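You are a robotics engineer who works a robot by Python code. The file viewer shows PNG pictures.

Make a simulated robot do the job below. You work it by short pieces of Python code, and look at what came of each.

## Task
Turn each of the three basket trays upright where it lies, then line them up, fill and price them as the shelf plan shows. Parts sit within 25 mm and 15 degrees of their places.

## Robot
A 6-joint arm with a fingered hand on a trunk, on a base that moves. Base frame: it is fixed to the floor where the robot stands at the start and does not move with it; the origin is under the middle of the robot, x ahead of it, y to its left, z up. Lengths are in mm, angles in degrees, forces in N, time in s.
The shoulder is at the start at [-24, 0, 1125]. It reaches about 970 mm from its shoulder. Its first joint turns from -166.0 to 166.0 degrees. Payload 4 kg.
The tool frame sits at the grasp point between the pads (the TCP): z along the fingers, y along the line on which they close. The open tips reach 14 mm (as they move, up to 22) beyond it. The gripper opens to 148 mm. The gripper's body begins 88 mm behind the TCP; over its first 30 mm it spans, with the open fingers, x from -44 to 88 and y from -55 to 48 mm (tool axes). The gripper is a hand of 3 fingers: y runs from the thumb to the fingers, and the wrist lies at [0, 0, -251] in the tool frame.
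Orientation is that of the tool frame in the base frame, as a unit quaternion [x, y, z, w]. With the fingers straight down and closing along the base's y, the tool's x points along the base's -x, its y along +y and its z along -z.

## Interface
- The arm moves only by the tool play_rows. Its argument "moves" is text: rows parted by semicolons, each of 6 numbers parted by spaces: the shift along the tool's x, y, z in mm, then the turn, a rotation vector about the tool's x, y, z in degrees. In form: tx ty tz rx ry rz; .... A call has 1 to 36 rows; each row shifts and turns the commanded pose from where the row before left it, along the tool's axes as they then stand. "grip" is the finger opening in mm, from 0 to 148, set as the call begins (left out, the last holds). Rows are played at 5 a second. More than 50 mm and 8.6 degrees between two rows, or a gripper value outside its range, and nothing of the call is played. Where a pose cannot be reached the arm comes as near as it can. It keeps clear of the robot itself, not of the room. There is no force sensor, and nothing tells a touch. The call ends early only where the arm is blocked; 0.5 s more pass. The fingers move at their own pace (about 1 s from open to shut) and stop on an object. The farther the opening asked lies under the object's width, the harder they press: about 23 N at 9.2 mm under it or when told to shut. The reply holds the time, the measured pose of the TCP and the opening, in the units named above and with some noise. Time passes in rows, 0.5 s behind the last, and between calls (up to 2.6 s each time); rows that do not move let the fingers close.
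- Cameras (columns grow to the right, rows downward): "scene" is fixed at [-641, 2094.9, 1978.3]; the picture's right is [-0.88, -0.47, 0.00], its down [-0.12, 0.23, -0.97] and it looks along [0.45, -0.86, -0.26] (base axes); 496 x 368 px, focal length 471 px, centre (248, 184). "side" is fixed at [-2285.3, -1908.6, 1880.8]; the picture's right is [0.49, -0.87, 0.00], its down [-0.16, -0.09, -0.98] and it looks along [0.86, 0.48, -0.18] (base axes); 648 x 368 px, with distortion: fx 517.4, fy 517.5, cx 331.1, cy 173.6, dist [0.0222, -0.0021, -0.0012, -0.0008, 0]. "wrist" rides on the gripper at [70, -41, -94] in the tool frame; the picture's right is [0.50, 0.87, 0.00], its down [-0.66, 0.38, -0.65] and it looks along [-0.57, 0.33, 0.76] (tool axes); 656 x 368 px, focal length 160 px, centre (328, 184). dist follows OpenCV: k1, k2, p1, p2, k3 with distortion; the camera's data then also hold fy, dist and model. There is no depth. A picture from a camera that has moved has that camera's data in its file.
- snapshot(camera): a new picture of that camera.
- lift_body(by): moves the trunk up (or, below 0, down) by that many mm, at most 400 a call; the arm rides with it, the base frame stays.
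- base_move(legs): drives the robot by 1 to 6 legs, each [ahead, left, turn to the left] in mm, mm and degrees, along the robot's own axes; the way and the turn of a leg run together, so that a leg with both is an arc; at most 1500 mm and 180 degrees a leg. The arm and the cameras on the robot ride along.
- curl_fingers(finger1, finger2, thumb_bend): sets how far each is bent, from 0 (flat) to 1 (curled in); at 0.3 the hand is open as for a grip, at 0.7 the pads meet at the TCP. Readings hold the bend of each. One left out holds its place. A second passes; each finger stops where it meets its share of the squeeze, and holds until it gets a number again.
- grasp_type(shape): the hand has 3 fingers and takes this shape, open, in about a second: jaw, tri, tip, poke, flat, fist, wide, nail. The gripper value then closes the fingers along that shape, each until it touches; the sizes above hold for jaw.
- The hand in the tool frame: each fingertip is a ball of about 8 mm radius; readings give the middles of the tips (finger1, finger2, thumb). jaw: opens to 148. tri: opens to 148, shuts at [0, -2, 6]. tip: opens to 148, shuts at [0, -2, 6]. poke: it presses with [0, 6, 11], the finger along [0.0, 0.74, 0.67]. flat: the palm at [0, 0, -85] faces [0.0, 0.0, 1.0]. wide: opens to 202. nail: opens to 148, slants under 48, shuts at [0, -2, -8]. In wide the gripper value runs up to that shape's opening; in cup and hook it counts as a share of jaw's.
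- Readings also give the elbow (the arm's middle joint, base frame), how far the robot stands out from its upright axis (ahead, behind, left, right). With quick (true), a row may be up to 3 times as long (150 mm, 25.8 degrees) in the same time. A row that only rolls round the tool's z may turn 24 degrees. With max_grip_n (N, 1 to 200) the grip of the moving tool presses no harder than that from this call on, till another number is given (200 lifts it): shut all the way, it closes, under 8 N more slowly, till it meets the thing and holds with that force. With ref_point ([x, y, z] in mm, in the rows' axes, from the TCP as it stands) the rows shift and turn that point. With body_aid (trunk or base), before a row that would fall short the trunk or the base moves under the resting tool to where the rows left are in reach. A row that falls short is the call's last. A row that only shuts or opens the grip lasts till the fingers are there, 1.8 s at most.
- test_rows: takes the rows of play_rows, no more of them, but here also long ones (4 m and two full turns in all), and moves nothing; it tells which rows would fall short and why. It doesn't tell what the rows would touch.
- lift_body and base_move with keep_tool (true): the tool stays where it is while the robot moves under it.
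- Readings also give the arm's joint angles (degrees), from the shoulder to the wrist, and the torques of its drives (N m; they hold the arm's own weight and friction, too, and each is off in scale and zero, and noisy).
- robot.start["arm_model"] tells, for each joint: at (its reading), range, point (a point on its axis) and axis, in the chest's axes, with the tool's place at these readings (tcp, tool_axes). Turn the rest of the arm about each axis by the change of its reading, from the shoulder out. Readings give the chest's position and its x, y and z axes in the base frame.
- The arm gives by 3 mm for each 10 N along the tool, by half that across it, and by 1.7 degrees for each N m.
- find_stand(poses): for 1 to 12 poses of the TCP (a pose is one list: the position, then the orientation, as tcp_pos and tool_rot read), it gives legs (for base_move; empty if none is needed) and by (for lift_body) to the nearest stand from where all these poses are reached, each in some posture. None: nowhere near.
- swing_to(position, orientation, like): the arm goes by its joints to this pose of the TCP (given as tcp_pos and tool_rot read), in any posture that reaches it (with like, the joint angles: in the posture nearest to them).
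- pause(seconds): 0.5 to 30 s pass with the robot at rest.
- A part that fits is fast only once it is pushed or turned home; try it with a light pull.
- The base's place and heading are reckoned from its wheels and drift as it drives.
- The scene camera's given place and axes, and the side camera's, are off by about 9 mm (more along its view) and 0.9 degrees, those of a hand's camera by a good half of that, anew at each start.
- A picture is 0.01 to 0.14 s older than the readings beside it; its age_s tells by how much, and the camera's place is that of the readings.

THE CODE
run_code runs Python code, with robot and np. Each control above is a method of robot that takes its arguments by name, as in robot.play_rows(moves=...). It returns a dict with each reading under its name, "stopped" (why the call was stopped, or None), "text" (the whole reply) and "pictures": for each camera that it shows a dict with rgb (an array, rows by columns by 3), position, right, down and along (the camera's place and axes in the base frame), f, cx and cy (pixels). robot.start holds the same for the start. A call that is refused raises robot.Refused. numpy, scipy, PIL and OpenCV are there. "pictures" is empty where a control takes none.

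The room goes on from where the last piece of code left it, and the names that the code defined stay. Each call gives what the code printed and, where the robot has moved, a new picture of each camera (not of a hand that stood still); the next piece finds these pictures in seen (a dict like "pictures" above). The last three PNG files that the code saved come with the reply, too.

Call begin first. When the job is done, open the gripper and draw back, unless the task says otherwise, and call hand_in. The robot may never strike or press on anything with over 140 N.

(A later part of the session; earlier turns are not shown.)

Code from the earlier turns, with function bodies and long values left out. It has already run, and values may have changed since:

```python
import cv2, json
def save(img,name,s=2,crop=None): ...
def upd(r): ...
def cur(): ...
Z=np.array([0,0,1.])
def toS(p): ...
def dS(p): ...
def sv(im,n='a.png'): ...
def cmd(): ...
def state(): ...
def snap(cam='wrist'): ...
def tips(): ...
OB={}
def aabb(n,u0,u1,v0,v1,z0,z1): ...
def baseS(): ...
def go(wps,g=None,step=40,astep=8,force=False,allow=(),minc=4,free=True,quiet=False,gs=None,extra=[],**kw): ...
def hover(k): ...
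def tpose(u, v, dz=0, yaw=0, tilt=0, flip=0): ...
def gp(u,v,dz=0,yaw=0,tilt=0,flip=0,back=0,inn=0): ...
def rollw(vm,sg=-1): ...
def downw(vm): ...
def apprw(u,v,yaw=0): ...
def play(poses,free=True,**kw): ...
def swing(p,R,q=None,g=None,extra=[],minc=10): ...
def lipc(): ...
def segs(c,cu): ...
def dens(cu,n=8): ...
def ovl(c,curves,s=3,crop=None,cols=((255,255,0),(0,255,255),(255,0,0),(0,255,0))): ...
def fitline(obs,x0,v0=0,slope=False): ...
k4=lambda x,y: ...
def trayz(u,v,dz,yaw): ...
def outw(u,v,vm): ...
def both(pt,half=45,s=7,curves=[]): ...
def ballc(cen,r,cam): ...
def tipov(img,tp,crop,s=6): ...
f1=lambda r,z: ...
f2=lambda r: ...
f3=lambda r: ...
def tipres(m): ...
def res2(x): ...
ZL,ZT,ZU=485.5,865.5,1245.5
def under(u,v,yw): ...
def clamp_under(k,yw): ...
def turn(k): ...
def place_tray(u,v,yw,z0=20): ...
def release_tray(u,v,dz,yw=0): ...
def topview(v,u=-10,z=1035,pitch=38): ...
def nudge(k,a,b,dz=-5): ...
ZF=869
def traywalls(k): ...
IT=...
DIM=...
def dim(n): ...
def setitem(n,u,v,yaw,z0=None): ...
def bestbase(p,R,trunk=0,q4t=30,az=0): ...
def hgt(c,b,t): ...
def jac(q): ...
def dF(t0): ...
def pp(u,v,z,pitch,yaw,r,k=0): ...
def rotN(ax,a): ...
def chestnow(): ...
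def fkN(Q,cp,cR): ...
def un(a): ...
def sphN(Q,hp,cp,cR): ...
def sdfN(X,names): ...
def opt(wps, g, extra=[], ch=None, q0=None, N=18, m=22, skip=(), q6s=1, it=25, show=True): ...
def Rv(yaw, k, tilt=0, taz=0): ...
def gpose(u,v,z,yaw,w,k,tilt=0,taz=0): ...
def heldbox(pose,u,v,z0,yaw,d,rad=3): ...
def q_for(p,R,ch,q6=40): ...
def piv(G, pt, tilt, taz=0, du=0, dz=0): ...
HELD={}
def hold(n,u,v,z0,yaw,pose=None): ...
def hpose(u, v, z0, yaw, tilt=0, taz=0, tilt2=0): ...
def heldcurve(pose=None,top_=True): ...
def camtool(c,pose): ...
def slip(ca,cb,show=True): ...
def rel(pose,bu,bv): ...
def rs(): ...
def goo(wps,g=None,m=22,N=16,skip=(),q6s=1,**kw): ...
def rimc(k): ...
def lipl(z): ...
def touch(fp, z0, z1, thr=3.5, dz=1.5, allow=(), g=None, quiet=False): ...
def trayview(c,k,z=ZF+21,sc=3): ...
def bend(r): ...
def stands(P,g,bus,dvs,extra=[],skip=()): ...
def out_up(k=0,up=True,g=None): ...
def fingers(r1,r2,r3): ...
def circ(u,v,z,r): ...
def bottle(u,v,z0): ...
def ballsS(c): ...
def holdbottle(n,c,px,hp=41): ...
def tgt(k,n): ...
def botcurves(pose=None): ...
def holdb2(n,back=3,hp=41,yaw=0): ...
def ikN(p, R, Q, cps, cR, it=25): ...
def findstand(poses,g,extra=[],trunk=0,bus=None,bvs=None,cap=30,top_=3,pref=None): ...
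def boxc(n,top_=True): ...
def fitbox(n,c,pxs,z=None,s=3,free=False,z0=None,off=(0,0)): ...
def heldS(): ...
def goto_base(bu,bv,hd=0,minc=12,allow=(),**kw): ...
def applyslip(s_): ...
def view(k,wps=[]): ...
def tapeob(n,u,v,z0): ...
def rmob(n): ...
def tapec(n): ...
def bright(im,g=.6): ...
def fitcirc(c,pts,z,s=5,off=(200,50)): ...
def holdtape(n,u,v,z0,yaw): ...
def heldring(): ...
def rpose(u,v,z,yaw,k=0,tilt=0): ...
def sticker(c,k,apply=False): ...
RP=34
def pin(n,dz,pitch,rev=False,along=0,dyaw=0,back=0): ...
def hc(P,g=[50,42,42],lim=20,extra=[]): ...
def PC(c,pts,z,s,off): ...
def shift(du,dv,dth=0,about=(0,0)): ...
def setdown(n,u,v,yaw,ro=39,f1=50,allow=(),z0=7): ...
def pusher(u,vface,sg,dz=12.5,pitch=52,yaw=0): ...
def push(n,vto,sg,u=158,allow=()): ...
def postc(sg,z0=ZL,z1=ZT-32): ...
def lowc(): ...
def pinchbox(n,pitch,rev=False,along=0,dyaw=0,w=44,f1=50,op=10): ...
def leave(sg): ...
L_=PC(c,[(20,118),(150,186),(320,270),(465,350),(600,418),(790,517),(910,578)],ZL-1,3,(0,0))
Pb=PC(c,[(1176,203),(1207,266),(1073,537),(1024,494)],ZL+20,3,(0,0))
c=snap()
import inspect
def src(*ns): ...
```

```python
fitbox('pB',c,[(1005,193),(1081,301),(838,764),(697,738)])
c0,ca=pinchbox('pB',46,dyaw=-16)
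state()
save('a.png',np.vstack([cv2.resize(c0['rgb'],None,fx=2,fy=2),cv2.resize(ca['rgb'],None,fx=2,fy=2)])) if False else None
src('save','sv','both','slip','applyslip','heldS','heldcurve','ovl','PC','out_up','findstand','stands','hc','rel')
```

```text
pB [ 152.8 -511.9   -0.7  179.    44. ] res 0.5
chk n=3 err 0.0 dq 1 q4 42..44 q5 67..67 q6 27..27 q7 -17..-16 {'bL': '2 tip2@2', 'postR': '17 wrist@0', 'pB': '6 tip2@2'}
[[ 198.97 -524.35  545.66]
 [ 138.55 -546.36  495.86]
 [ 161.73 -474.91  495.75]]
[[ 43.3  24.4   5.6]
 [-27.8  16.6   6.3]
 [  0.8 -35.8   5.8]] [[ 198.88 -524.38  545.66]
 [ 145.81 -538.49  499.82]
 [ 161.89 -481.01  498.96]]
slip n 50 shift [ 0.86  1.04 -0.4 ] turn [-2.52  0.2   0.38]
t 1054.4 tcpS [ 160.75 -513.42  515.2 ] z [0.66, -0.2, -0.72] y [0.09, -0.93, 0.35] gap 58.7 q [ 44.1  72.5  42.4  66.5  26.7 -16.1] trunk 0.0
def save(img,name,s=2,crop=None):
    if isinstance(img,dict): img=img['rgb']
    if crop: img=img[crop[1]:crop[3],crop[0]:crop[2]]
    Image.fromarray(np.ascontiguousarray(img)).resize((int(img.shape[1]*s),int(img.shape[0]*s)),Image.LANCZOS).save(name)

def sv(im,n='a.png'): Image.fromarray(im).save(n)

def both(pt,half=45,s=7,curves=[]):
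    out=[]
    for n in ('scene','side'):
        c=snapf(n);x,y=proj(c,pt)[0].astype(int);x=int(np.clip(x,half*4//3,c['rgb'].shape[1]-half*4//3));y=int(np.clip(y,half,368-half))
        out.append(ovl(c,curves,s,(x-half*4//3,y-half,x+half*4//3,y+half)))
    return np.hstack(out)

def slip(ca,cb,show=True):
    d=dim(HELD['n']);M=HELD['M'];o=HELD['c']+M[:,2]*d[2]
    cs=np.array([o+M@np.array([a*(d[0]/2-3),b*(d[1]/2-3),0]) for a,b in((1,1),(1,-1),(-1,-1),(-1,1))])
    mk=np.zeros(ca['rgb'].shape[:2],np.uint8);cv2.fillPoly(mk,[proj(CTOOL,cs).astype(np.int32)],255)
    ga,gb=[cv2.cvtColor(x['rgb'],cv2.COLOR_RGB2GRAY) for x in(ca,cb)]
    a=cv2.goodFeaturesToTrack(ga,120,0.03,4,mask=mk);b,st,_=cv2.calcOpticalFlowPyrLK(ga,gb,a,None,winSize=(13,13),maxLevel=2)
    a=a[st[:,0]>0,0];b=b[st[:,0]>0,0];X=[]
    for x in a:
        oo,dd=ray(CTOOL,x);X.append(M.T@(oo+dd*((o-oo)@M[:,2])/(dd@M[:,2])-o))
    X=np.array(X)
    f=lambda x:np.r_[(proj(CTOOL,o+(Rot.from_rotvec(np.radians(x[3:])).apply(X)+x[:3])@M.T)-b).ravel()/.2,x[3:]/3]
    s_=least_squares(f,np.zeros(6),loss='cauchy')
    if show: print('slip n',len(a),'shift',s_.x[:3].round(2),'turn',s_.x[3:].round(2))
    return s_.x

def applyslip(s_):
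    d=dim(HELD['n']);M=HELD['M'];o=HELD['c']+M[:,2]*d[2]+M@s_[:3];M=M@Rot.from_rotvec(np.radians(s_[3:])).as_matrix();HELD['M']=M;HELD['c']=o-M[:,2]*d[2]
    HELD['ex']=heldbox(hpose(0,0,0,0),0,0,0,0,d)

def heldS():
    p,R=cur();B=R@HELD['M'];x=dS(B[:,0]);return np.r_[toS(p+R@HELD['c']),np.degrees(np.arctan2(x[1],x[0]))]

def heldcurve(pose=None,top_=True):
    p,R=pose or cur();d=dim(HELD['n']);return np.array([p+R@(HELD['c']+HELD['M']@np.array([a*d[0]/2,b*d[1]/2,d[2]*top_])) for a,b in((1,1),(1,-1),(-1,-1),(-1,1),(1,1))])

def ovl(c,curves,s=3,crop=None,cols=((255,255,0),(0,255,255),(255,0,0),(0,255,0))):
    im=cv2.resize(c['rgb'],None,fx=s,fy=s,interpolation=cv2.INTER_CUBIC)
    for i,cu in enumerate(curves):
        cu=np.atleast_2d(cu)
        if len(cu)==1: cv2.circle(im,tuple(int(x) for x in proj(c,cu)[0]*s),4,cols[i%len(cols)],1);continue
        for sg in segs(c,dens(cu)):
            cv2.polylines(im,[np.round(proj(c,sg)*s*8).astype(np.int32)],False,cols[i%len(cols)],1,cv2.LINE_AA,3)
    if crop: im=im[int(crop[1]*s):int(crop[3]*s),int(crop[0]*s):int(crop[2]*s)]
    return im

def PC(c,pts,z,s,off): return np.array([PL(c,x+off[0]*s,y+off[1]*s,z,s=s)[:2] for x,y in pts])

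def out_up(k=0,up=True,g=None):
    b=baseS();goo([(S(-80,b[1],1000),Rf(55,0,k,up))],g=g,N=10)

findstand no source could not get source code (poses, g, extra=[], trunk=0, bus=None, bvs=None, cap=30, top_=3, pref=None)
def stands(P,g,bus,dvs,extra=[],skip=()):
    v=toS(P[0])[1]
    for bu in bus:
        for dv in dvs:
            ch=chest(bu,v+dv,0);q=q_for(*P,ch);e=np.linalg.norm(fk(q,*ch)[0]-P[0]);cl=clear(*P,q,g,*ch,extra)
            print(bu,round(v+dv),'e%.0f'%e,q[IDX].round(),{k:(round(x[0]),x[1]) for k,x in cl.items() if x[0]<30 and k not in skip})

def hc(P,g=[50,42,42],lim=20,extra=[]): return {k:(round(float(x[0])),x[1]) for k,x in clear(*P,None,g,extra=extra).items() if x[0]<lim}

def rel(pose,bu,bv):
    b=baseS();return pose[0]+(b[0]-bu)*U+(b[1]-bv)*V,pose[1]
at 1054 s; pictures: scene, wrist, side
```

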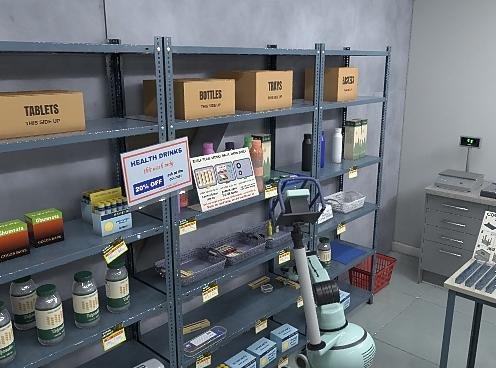

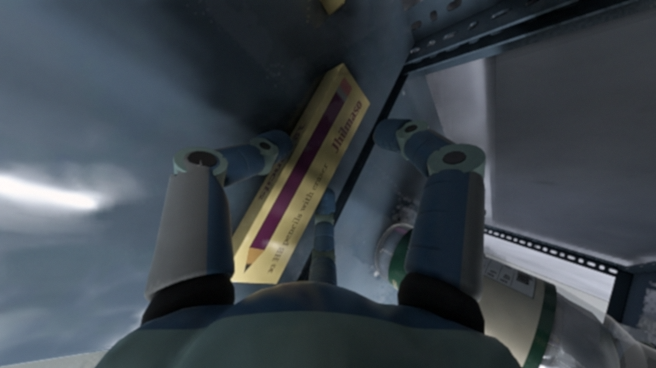

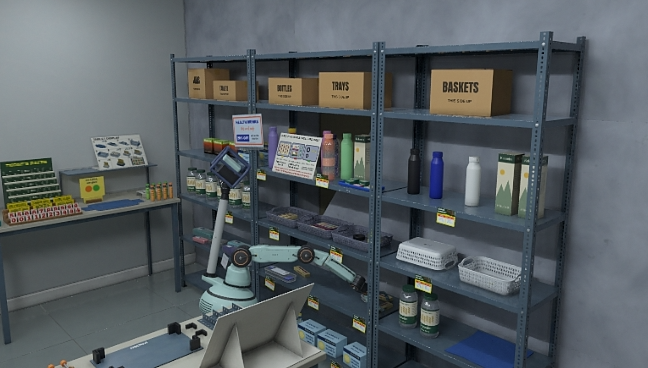

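```python
print(heldS())
P=cmd()
go([(P[0]+22*Z,P[1])],step=7,extra=HELD['ex'],allow=('bL',))
upd(robot.pause(seconds=.5));cb=snap();s_=slip(ca,cb);applyslip(s_);print(heldS(),tips())
sv(ovl(cb,[heldcurve()],2))
print(list(OB.keys()))
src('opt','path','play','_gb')
```

```text
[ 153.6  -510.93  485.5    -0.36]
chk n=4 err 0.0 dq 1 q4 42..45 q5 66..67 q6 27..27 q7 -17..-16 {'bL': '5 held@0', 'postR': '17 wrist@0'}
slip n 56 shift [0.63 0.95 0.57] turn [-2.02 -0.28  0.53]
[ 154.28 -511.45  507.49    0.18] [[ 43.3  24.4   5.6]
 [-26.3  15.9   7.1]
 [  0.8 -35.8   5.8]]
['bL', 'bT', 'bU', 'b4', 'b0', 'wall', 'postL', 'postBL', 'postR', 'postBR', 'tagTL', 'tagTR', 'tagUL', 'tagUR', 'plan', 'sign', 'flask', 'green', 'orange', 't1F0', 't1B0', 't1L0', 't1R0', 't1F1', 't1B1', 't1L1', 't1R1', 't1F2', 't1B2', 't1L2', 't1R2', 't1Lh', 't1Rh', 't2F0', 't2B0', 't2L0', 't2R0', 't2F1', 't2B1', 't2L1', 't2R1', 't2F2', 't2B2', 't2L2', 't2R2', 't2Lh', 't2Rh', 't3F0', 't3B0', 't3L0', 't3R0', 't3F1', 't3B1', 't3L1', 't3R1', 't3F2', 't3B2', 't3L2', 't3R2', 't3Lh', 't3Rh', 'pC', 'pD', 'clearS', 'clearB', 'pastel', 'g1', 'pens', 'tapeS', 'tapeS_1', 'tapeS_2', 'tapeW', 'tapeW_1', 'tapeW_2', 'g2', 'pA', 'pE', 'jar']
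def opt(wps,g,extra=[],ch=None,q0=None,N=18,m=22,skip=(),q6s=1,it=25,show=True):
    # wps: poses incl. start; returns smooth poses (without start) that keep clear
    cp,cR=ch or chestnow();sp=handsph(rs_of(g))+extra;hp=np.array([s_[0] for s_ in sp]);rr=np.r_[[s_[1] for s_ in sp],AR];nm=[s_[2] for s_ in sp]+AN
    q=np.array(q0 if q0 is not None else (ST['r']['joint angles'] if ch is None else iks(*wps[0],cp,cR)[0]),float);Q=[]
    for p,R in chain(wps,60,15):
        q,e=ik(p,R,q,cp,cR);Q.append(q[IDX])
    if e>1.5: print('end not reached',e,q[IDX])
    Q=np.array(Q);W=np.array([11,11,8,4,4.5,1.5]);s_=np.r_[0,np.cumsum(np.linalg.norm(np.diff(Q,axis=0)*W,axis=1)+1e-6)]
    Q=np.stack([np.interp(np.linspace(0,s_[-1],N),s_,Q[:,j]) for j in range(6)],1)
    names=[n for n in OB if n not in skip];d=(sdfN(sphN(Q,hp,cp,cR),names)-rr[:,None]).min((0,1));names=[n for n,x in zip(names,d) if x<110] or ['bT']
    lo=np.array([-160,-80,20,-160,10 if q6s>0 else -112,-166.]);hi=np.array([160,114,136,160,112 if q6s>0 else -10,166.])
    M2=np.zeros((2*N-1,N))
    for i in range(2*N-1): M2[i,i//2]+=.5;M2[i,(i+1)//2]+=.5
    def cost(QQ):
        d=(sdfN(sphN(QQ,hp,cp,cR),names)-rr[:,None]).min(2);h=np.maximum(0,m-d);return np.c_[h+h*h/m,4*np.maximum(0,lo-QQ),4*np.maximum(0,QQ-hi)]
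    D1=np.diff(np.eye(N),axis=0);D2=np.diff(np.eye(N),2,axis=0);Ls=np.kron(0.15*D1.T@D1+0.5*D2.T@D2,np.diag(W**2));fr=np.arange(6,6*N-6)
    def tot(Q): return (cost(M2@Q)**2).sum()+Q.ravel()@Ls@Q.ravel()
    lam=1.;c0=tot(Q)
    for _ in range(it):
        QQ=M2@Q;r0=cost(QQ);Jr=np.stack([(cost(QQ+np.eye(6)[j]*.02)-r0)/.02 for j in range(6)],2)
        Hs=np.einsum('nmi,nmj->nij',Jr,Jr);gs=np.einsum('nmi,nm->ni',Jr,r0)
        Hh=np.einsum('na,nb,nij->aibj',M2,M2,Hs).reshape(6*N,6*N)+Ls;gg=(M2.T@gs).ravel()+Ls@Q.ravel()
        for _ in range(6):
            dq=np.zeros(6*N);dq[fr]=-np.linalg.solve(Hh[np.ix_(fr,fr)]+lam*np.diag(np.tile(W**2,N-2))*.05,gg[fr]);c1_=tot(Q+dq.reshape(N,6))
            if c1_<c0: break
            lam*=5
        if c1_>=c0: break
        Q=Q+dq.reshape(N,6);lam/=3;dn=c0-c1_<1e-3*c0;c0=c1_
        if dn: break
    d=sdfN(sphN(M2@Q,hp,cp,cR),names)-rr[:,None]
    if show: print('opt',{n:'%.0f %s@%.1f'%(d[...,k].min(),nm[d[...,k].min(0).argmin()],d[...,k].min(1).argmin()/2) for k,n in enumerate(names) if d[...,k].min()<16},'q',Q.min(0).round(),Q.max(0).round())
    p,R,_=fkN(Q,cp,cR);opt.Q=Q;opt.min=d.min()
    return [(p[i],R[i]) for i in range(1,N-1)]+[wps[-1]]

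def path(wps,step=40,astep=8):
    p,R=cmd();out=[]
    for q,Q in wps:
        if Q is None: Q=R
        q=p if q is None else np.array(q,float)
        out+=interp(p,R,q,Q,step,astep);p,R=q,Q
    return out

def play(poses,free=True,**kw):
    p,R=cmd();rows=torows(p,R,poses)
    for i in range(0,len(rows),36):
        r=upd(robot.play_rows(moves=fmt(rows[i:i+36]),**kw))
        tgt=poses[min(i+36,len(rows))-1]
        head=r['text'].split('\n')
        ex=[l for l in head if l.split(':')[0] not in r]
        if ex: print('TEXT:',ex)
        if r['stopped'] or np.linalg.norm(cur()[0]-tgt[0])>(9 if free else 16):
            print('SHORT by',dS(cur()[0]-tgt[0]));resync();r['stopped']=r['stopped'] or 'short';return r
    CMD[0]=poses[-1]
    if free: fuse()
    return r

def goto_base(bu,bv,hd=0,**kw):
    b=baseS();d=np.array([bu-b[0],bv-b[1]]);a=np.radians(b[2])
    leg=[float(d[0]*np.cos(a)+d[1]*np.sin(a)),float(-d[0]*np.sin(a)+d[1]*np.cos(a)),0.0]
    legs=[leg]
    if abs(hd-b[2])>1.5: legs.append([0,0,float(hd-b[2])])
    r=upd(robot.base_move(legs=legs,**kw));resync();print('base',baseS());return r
at 1056 s; pictures: scene, wrist, side, a.png
```

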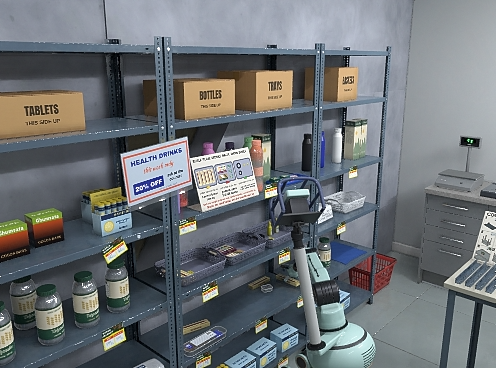

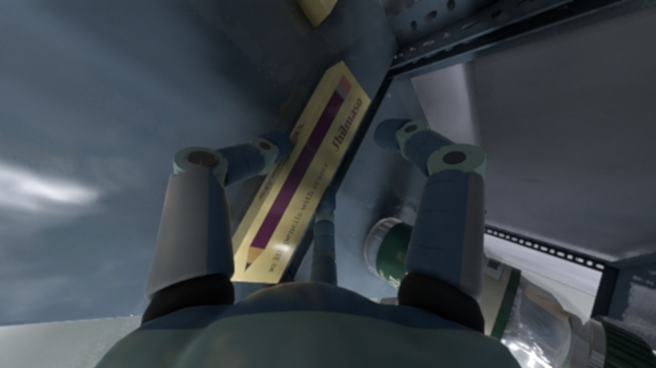

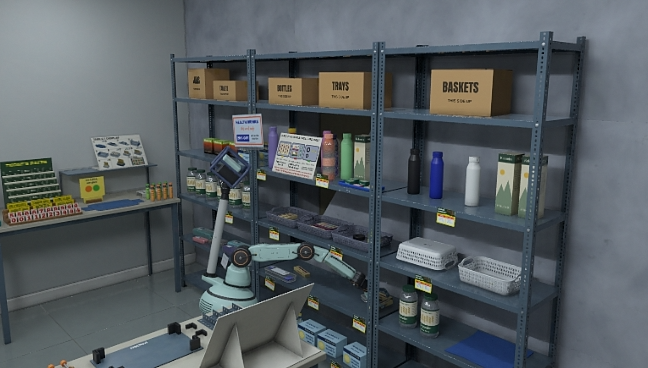

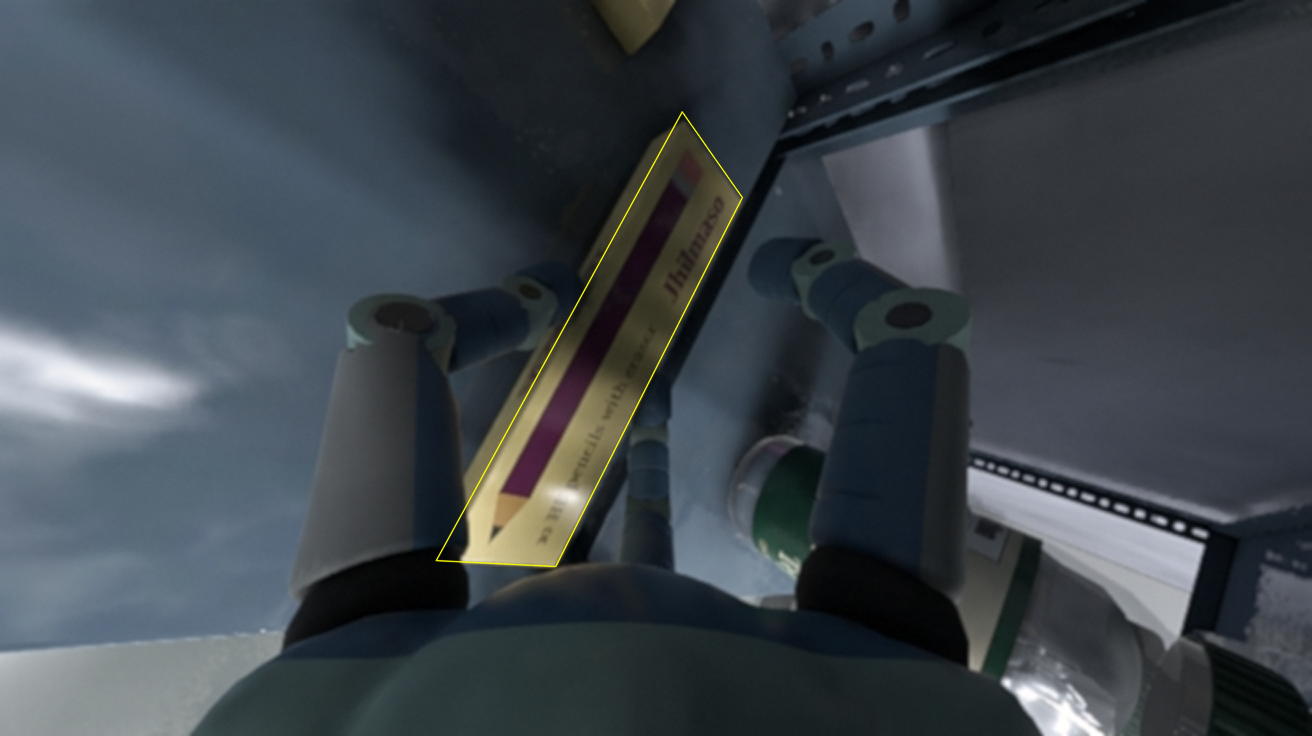

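```python
upd(robot.pause(seconds=2.5));cc=snap();s_=slip(cb,cc);print(tips())
p,R=cur();B=R@HELD['M'];print(dS(B[:,0]),dS(B[:,1]),dS(B[:,2]))
for v in (252,258,264):
    print(v,hc(hpose(158,v,ZF+3,0),rs(),20,HELD['ex']))
stands(hpose(158,258,ZF+3,0),rs(),[-465,-500],[40,80,120,160],HELD['ex'])
```

```text
slip n 56 shift [-0.56  0.18  0.2 ] turn [ 0.11 -0.87  0.4 ]
[[ 43.3  24.4   5.6]
 [-26.3  15.9   7.1]
 [  0.8 -35.8   5.8]]
[1. 0. 0.] [-0.    1.   -0.04] [-0.    0.04  1.  ]
252 {'bT': (6, 'held'), 't1R0': (17, 'f2.1'), 't1R1': (19, 'f2.1')}
258 {'bT': (6, 'held')}
264 {'bT': (6, 'held')}
-465 294 e0 [ -1.   3.  98. -27.  25.  99.] {'bT': (6, 'held'), 't1F0': (22, 'held'), 't1B0': (22, 'held'), 't1R0': (23, 'f2.1'), 't1F1': (27, 'held'), 't1B1': (27, 'held'), 't1R1': (25, 'f2.1'), 't1F2': (23, 'palm'), 't1R2': (29, 'f2.1')}
-465 334 e0 [  5.   4.  98. -16.  23.  86.] {'bT': (6, 'held'), 't1F0': (22, 'held'), 't1B0': (22, 'held'), 't1R0': (23, 'f2.1'), 't1F1': (27, 'held'), 't1B1': (27, 'held'), 't1R1': (25, 'f2.1'), 't1F2': (23, 'palm'), 't1R2': (29, 'f2.1')}
-465 374 e0 [10.  4. 97. -5. 22. 72.] {'bT': (6, 'held'), 't1F0': (22, 'held'), 't1B0': (22, 'held'), 't1R0': (23, 'f2.1'), 't1F1': (27, 'held'), 't1B1': (27, 'held'), 't1R1': (25, 'f2.1'), 't1F2': (23, 'palm'), 't1R2': (29, 'f2.1')}
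-465 414 e0 [16.  6. 95.  7. 23. 59.] {'bT': (6, 'held'), 't1F0': (22, 'held'), 't1B0': (22, 'held'), 't1R0': (23, 'f2.1'), 't1F1': (27, 'held'), 't1B1': (27, 'held'), 't1R1': (25, 'f2.1'), 't1F2': (23, 'palm'), 't1R2': (29, 'f2.1')}
-500 294 e0 [ -1.   8.  90. -24.  28.  96.] {'bT': (6, 'held'), 't1F0': (22, 'held'), 't1B0': (22, 'held'), 't1R0': (23, 'f2.1'), 't1F1': (27, 'held'), 't1B1': (27, 'held'), 't1R1': (25, 'f2.1'), 't1F2': (23, 'palm'), 't1R2': (29, 'f2.1')}
-500 334 e0 [  4.   9.  90. -16.  26.  85.] {'bT': (6, 'held'), 't1F0': (22, 'held'), 't1B0': (22, 'held'), 't1R0': (23, 'f2.1'), 't1F1': (27, 'held'), 't1B1': (27, 'held'), 't1R1': (25, 'f2.1'), 't1F2': (23, 'palm'), 't1R2': (29, 'f2.1')}
-500 374 e0 [10.  9. 89. -6. 25. 74.] {'bT': (6, 'held'), 't1F0': (22, 'held'), 't1B0': (22, 'held'), 't1R0': (23, 'f2.1'), 't1F1': (27, 'held'), 't1B1': (27, 'held'), 't1R1': (25, 'f2.1'), 't1F2': (23, 'palm'), 't1R2': (29, 'f2.1')}
-500 414 e0 [15. 11. 87.  4. 25. 62.] {'bT': (6, 'held'), 't1F0': (22, 'held'), 't1B0': (22, 'held'), 't1R0': (23, 'f2.1'), 't1F1': (27, 'held'), 't1B1': (27, 'held'), 't1R1': (25, 'f2.1'), 't1F2': (23, 'palm'), 't1R2': (29, 'f2.1')}
at 1059 s; pictures: scene, wrist, side
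```

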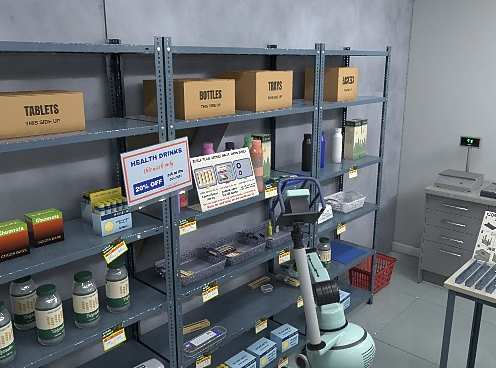

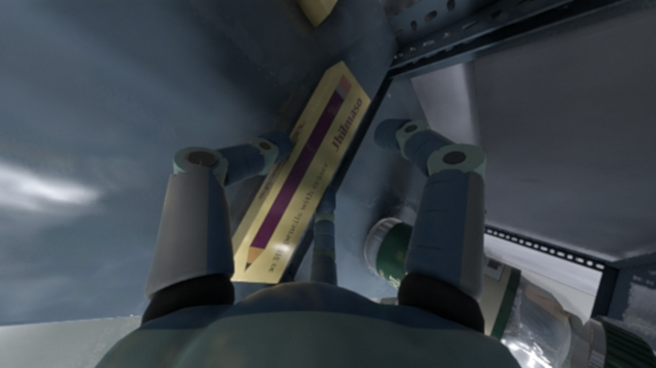

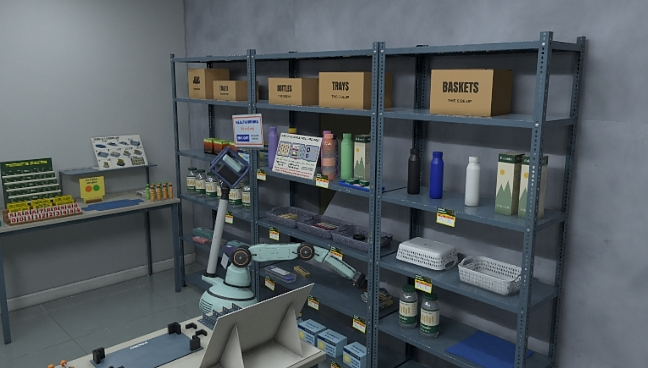

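```python
applyslip(s_);print(DIM)
w=[hpose(135,-475,ZL+24,0),hpose(70,-440,ZL+26,-5),hpose(55,-330,ZL+30,-10),hpose(70,-220,ZL+26,-10)]
goo(w,N=12,step=25,m=18)
upd(robot.pause(seconds=.5));cd=snap();s_=slip(cc,cd);print(heldS(),tips());state()
sv(ovl(cd,[heldcurve()],2))
```

```text
{'p': (179, 44, 20), 'pastel': (87, 153, 20), 'pens': (72, 150, 20), 'tapeW': (np.float64(75.21843809936749), np.float64(75.21843809936749), 24), 'tapeS': (np.float64(57.77080995127641), np.float64(57.77080995127641), 19), 'g': (28, 28, 97), 'clearS': (62, 72, 26), 'clearB': (95, 300, 33)}
end not reached 24.13173712259587 [ 25.1   39.25 111.21 164.    25.11 -97.74]
opt {'clearS': '15 held@8.0'} q [ 25.  39.  45.  66.  18. -98.] [ 45.  69. 111. 164.  27. -16.]
chk n=18 err 24.1 dq 10 q4 45..111 q5 66..164 q6 18..27 q7 -98..-16 {'bL': '17 held@10', 'clearS': '15 held@10'}
Traceback (most recent call last):
  File "code194", line 3, in <module>
    goo(w,N=12,step=25,m=18)
    ~~~^^^^^^^^^^^^^^^^^^^^^
  File "code106", line 8, in goo
    return go(w,g=g,extra=ex,**kw)
  File "code32", line 13, in go
    if (not ok or bad) and not force: raise RuntimeError('path refused %s'%bad)
                                      ^^^^^^^^^^^^^^^^^^^^^^^^^^^^^^^^^^^^^^^^^
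RuntimeError: path refused {}
at 1059 s; pictures: none, as the robot has not moved
```

```python
w=[hpose(135,-480,ZL+24,0),hpose(60,-440,ZL+26,4)]
goo(w,N=8,step=25,m=18)
upd(robot.pause(seconds=.5));cd=snap();s_=slip(cc,cd);print(heldS(),tips());state()
sv(ovl(cd,[heldcurve()],2))
```

```text
opt {} q [ 45.  53.  45.  66.  27. -59.] [ 47.  69.  83. 101.  30. -16.]
slip n 47 shift [ 0.53  1.27 -8.95] turn [1.5  6.36 0.36]
[  58.47 -441.86  510.73    3.92] [[ 43.3  24.4   5.6]
 [-26.3  15.9   7.1]
 [  0.8 -35.8   5.8]]
t 1061.0 tcpS [  65.9  -445.34  539.4 ] z [0.66, -0.14, -0.74] y [0.15, -0.94, 0.32] gap 58.7 q [ 46.8  53.4  82.5 100.7  29.9 -58.9] trunk 0.0
at 1061 s; pictures: scene, wrist, side, a.png
```

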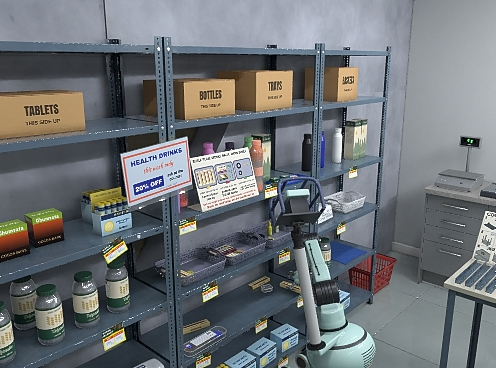

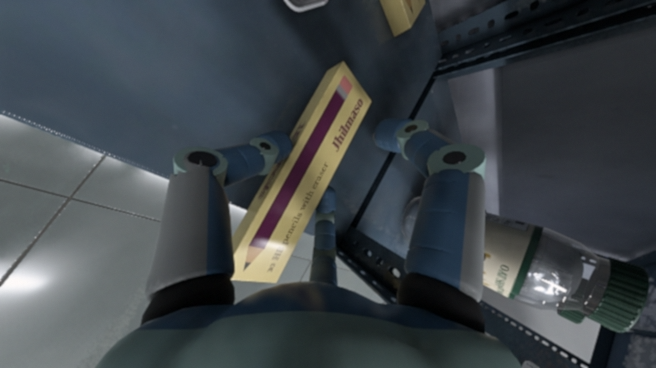

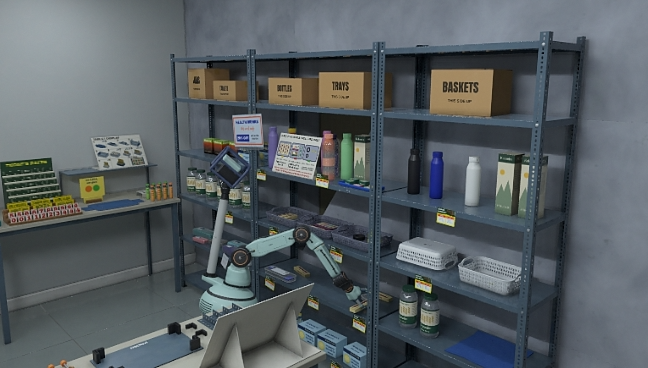

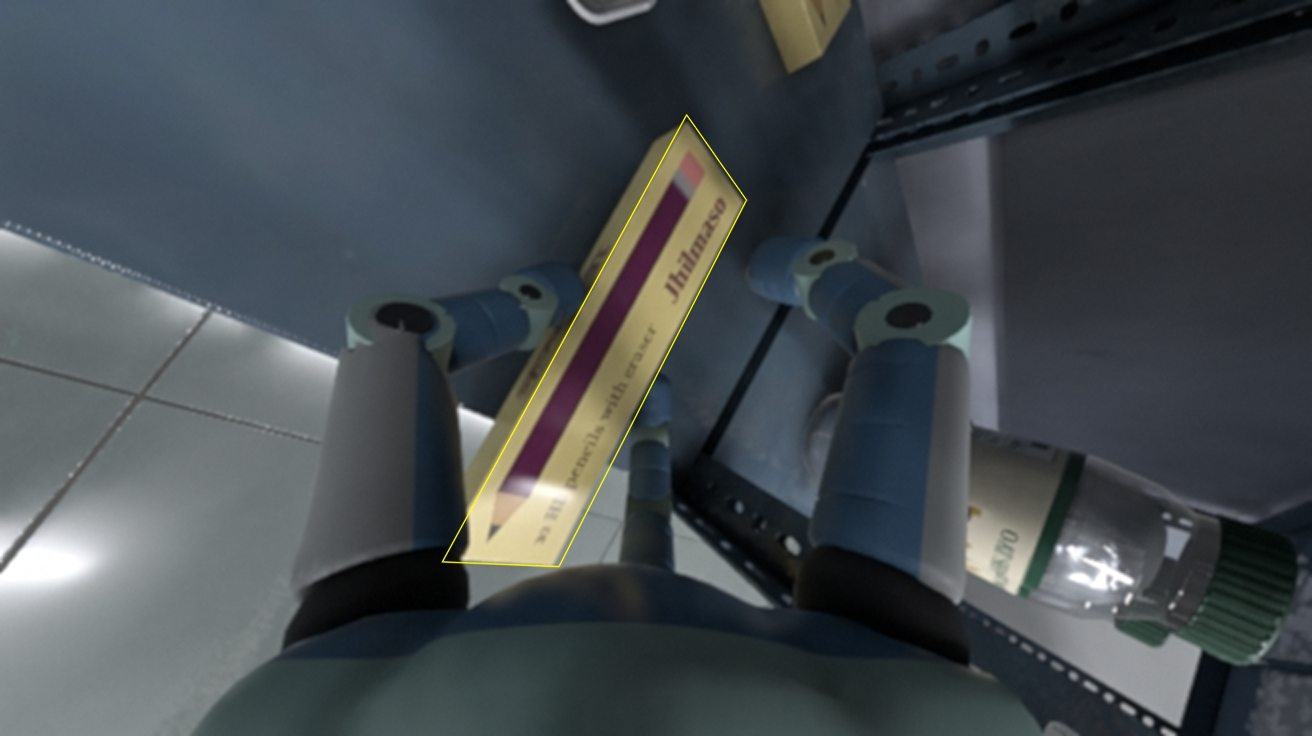

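```python
goto_base(-660,150)
print(heldS())
b=baseS()
w=[hpose(-150,b[1]-330,640,-8),hpose(-150,b[1]-200,850,-8),hpose(-125,b[1]-100,965,0)]
goo(w,N=22,step=30,m=25)
state()
upd(robot.pause(seconds=.5));ce=snap();sv(ovl(ce,[heldcurve(),rimc(1),rimc(2),lipl(ZT)],2))
```

```text
base [-663.76  157.38    0.45]
[-128.04 -303.7   511.42    3.56]
opt {} q [ 11. -11.  82.  -3.  28. -59.] [ 47.  54. 103. 101.  34.  71.]
t 1068.9 tcpS [-116.68   53.51  993.1 ] z [0.65, -0.19, -0.74] y [0.09, -0.94, 0.32] gap 58.7 q [ 11.1 -11.1 100.9  -3.8  34.4  71.2] trunk -1.0
at 1069 s; pictures: scene, wrist, side, a.png
```

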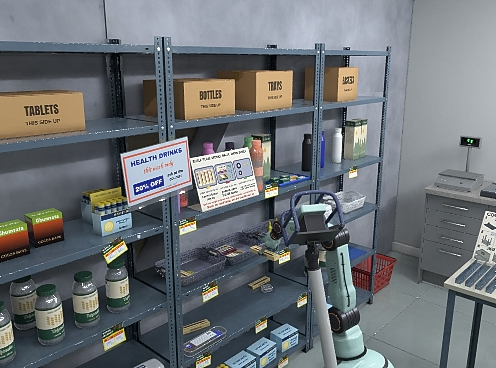

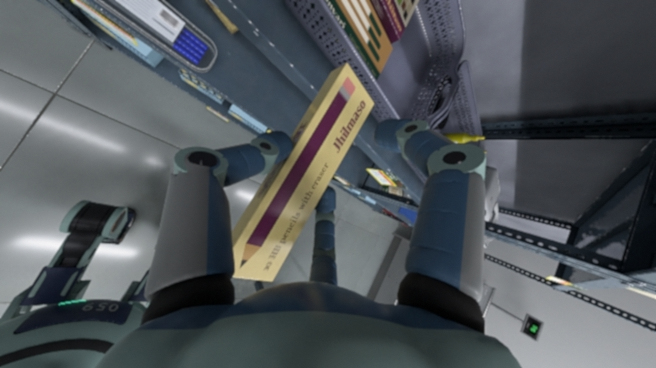

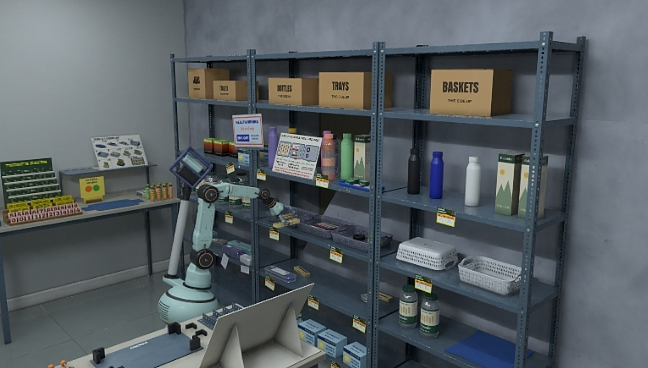

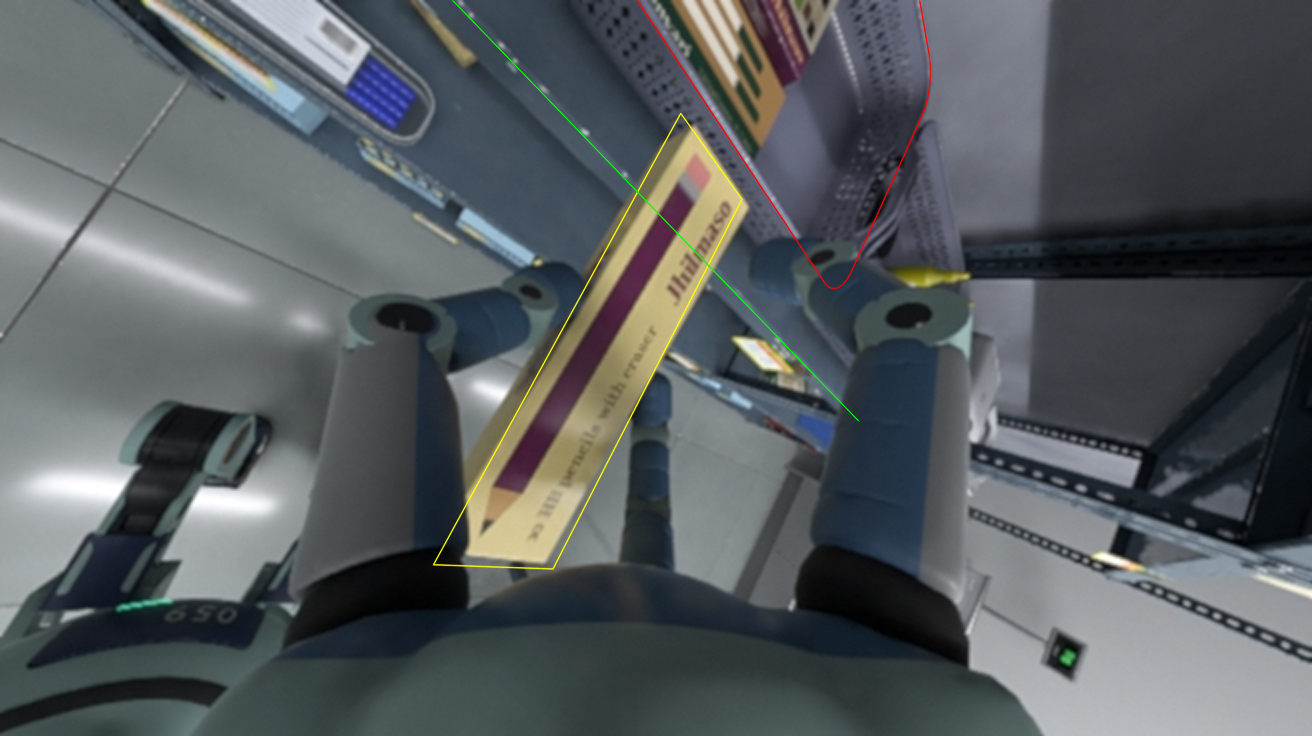

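```python
print(tips());s_=slip(cd,ce)
upd(robot.pause(seconds=.5));cf=snap();slip(ce,cf)
crop=(200,50,420,300)
ims=[cv2.resize(x['rgb'][crop[1]:crop[3],crop[0]:crop[2]],None,fx=2.2,fy=2.2,interpolation=cv2.INTER_CUBIC) for x in (ca,cd,ce,cf)]
sv(np.hstack(ims))
```

```text
[[ 43.3  24.4   5.6]
 [-26.3  15.9   7.1]
 [  0.7 -33.8   6.4]]
slip n 58 shift [-0.18  0.02 -0.43] turn [-0.41 -1.4  -1.67]
slip n 56 shift [-0.21  0.33  0.35] turn [-0.3  -0.03  0.08]
at 1070 s; pictures: scene, wrist, side, a.png
```

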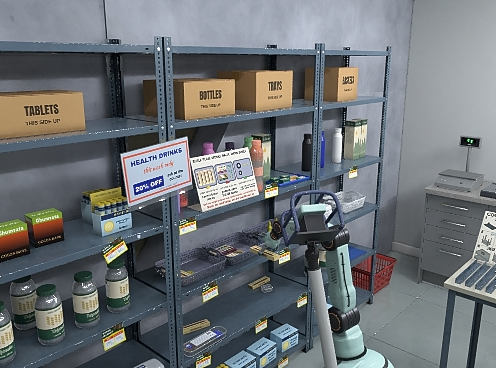

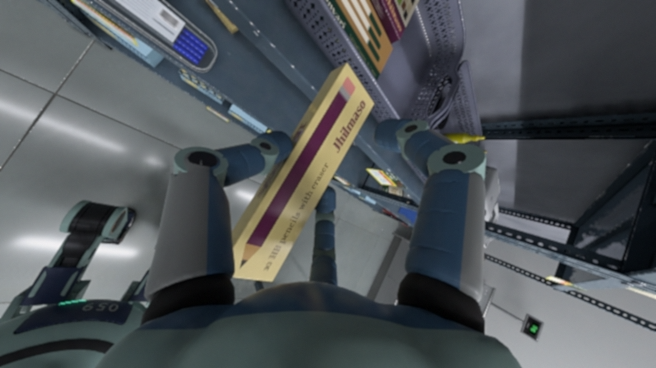

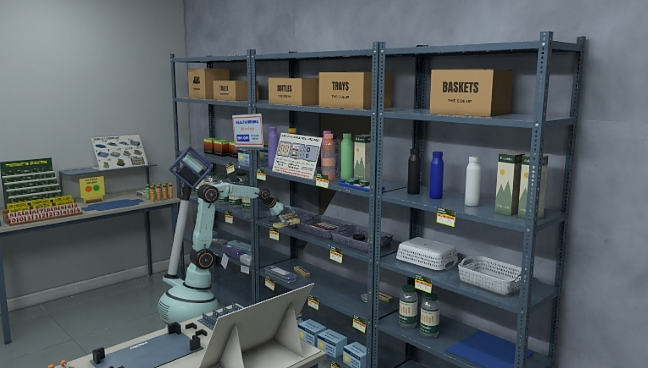

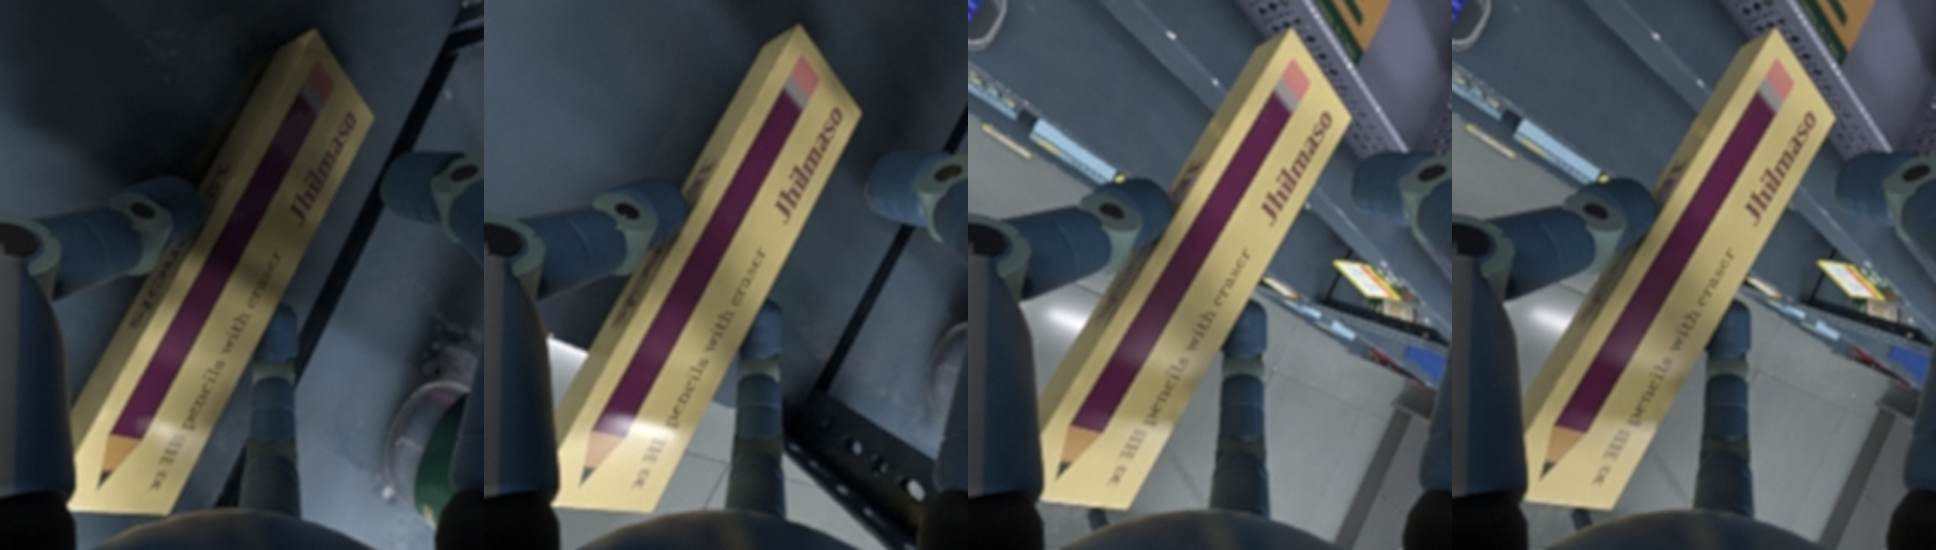

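```python
applyslip(s_*[1,1,0,1,1,1])
goto_base(-620,385)
upd(robot.pause(seconds=.5));cg=snap();print(heldS(),tips());slip(cf,cg)
sv(ovl(cg,[heldcurve(),rimc(1),rimc(2),lipl(ZT),boxc('pA'),boxc('pE')],3))
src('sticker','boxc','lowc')
```

```text
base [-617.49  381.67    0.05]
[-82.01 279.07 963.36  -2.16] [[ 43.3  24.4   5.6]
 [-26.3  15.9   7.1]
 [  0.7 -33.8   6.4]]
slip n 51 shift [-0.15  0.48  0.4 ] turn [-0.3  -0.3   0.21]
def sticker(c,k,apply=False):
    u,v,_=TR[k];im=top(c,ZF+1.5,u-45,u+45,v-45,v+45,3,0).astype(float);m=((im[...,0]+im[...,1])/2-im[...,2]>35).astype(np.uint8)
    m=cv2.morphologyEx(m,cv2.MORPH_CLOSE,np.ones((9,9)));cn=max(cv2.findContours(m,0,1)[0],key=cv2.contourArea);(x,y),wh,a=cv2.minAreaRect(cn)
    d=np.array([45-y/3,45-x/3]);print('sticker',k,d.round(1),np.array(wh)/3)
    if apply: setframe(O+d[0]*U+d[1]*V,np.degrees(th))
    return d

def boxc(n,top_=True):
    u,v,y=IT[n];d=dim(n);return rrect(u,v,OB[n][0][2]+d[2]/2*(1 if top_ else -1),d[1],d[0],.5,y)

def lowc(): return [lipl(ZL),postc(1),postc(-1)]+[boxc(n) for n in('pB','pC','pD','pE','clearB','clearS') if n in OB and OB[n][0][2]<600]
at 1073 s; pictures: scene, wrist, side, a.png
```

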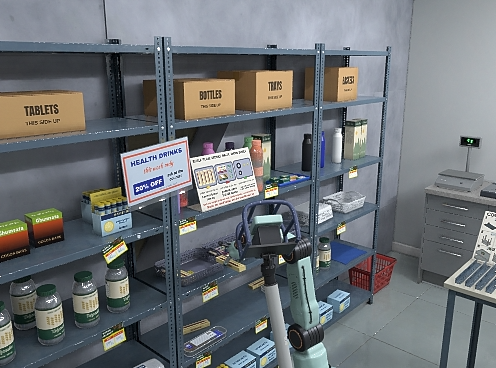

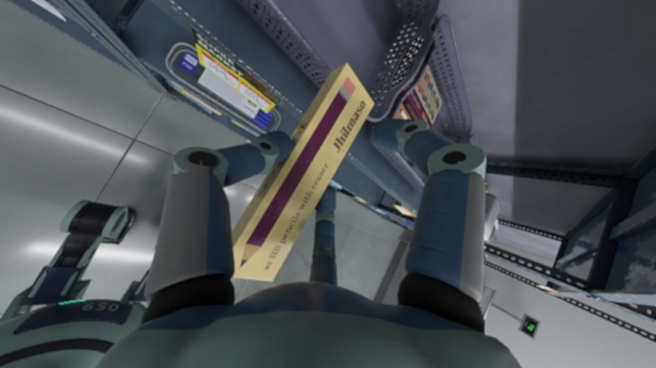

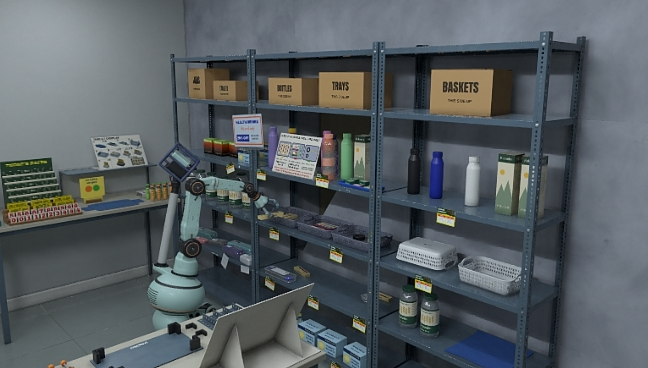

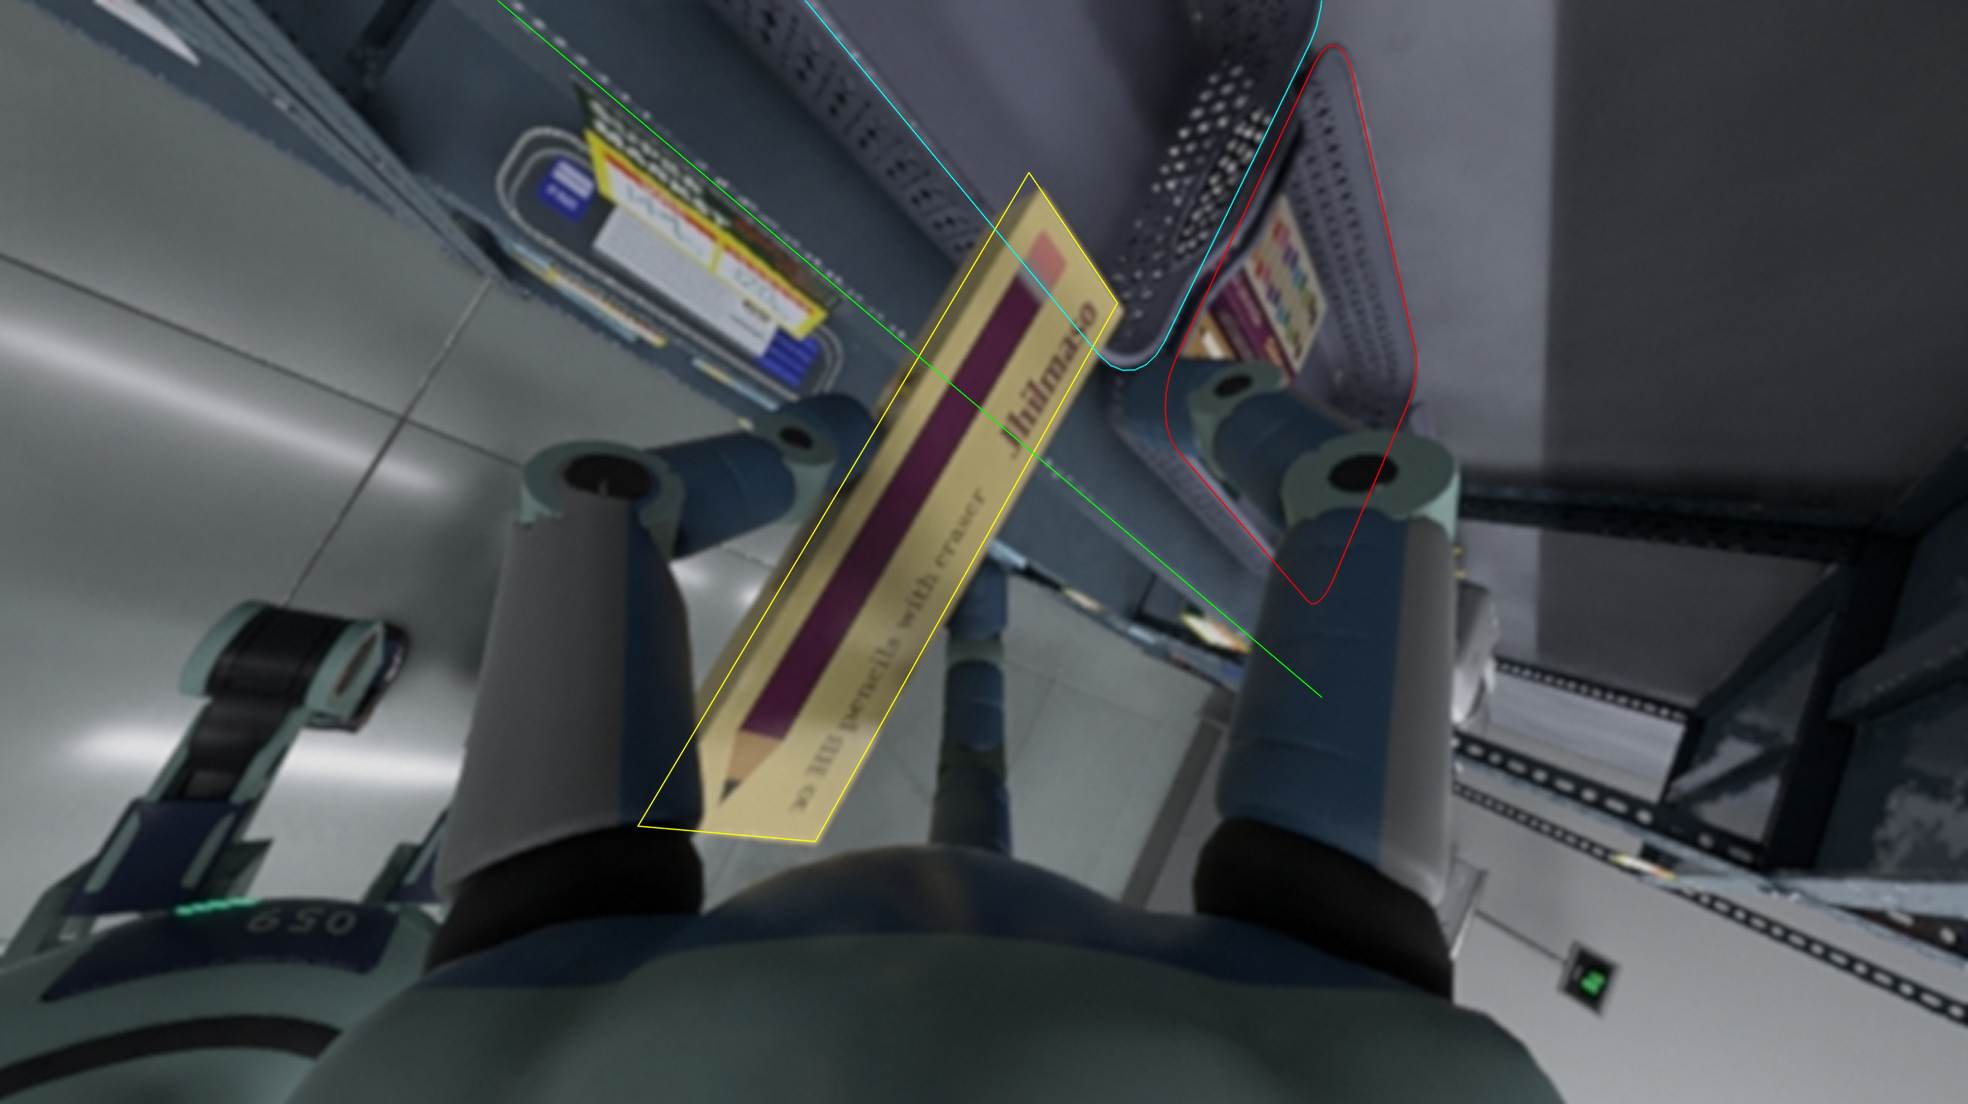

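```python
goto_base(-467,382)
goo([hpose(158,264,958,0),hpose(158,262,ZF+40,0)],N=10,step=25)
upd(robot.pause(seconds=.5));ch=snap();print(heldS(),tips());state()
sv(ovl(ch,[heldcurve(),rimc(1),rimc(2),lipl(ZT),boxc('pA'),boxc('pE')],3))
```

```text
base [-467.8   380.83    0.05]
opt {} q [ 11. -11.  89.  -3.  30.  66.] [ 12.   4. 101.   0.  34.  71.]
[158.43 262.03 910.     0.1 ] [[ 43.3  24.4   5.6]
 [-26.3  15.9   7.1]
 [  0.7 -33.8   6.4]]
t 1077.4 tcpS [165.97 258.19 938.5 ] z [0.64, -0.16, -0.75] y [0.12, -0.94, 0.31] gap 58.7 q [11.8  4.1 89.6  0.5 31.5 65.6] trunk -1.0
at 1077 s; pictures: scene, wrist, side, a.png
```

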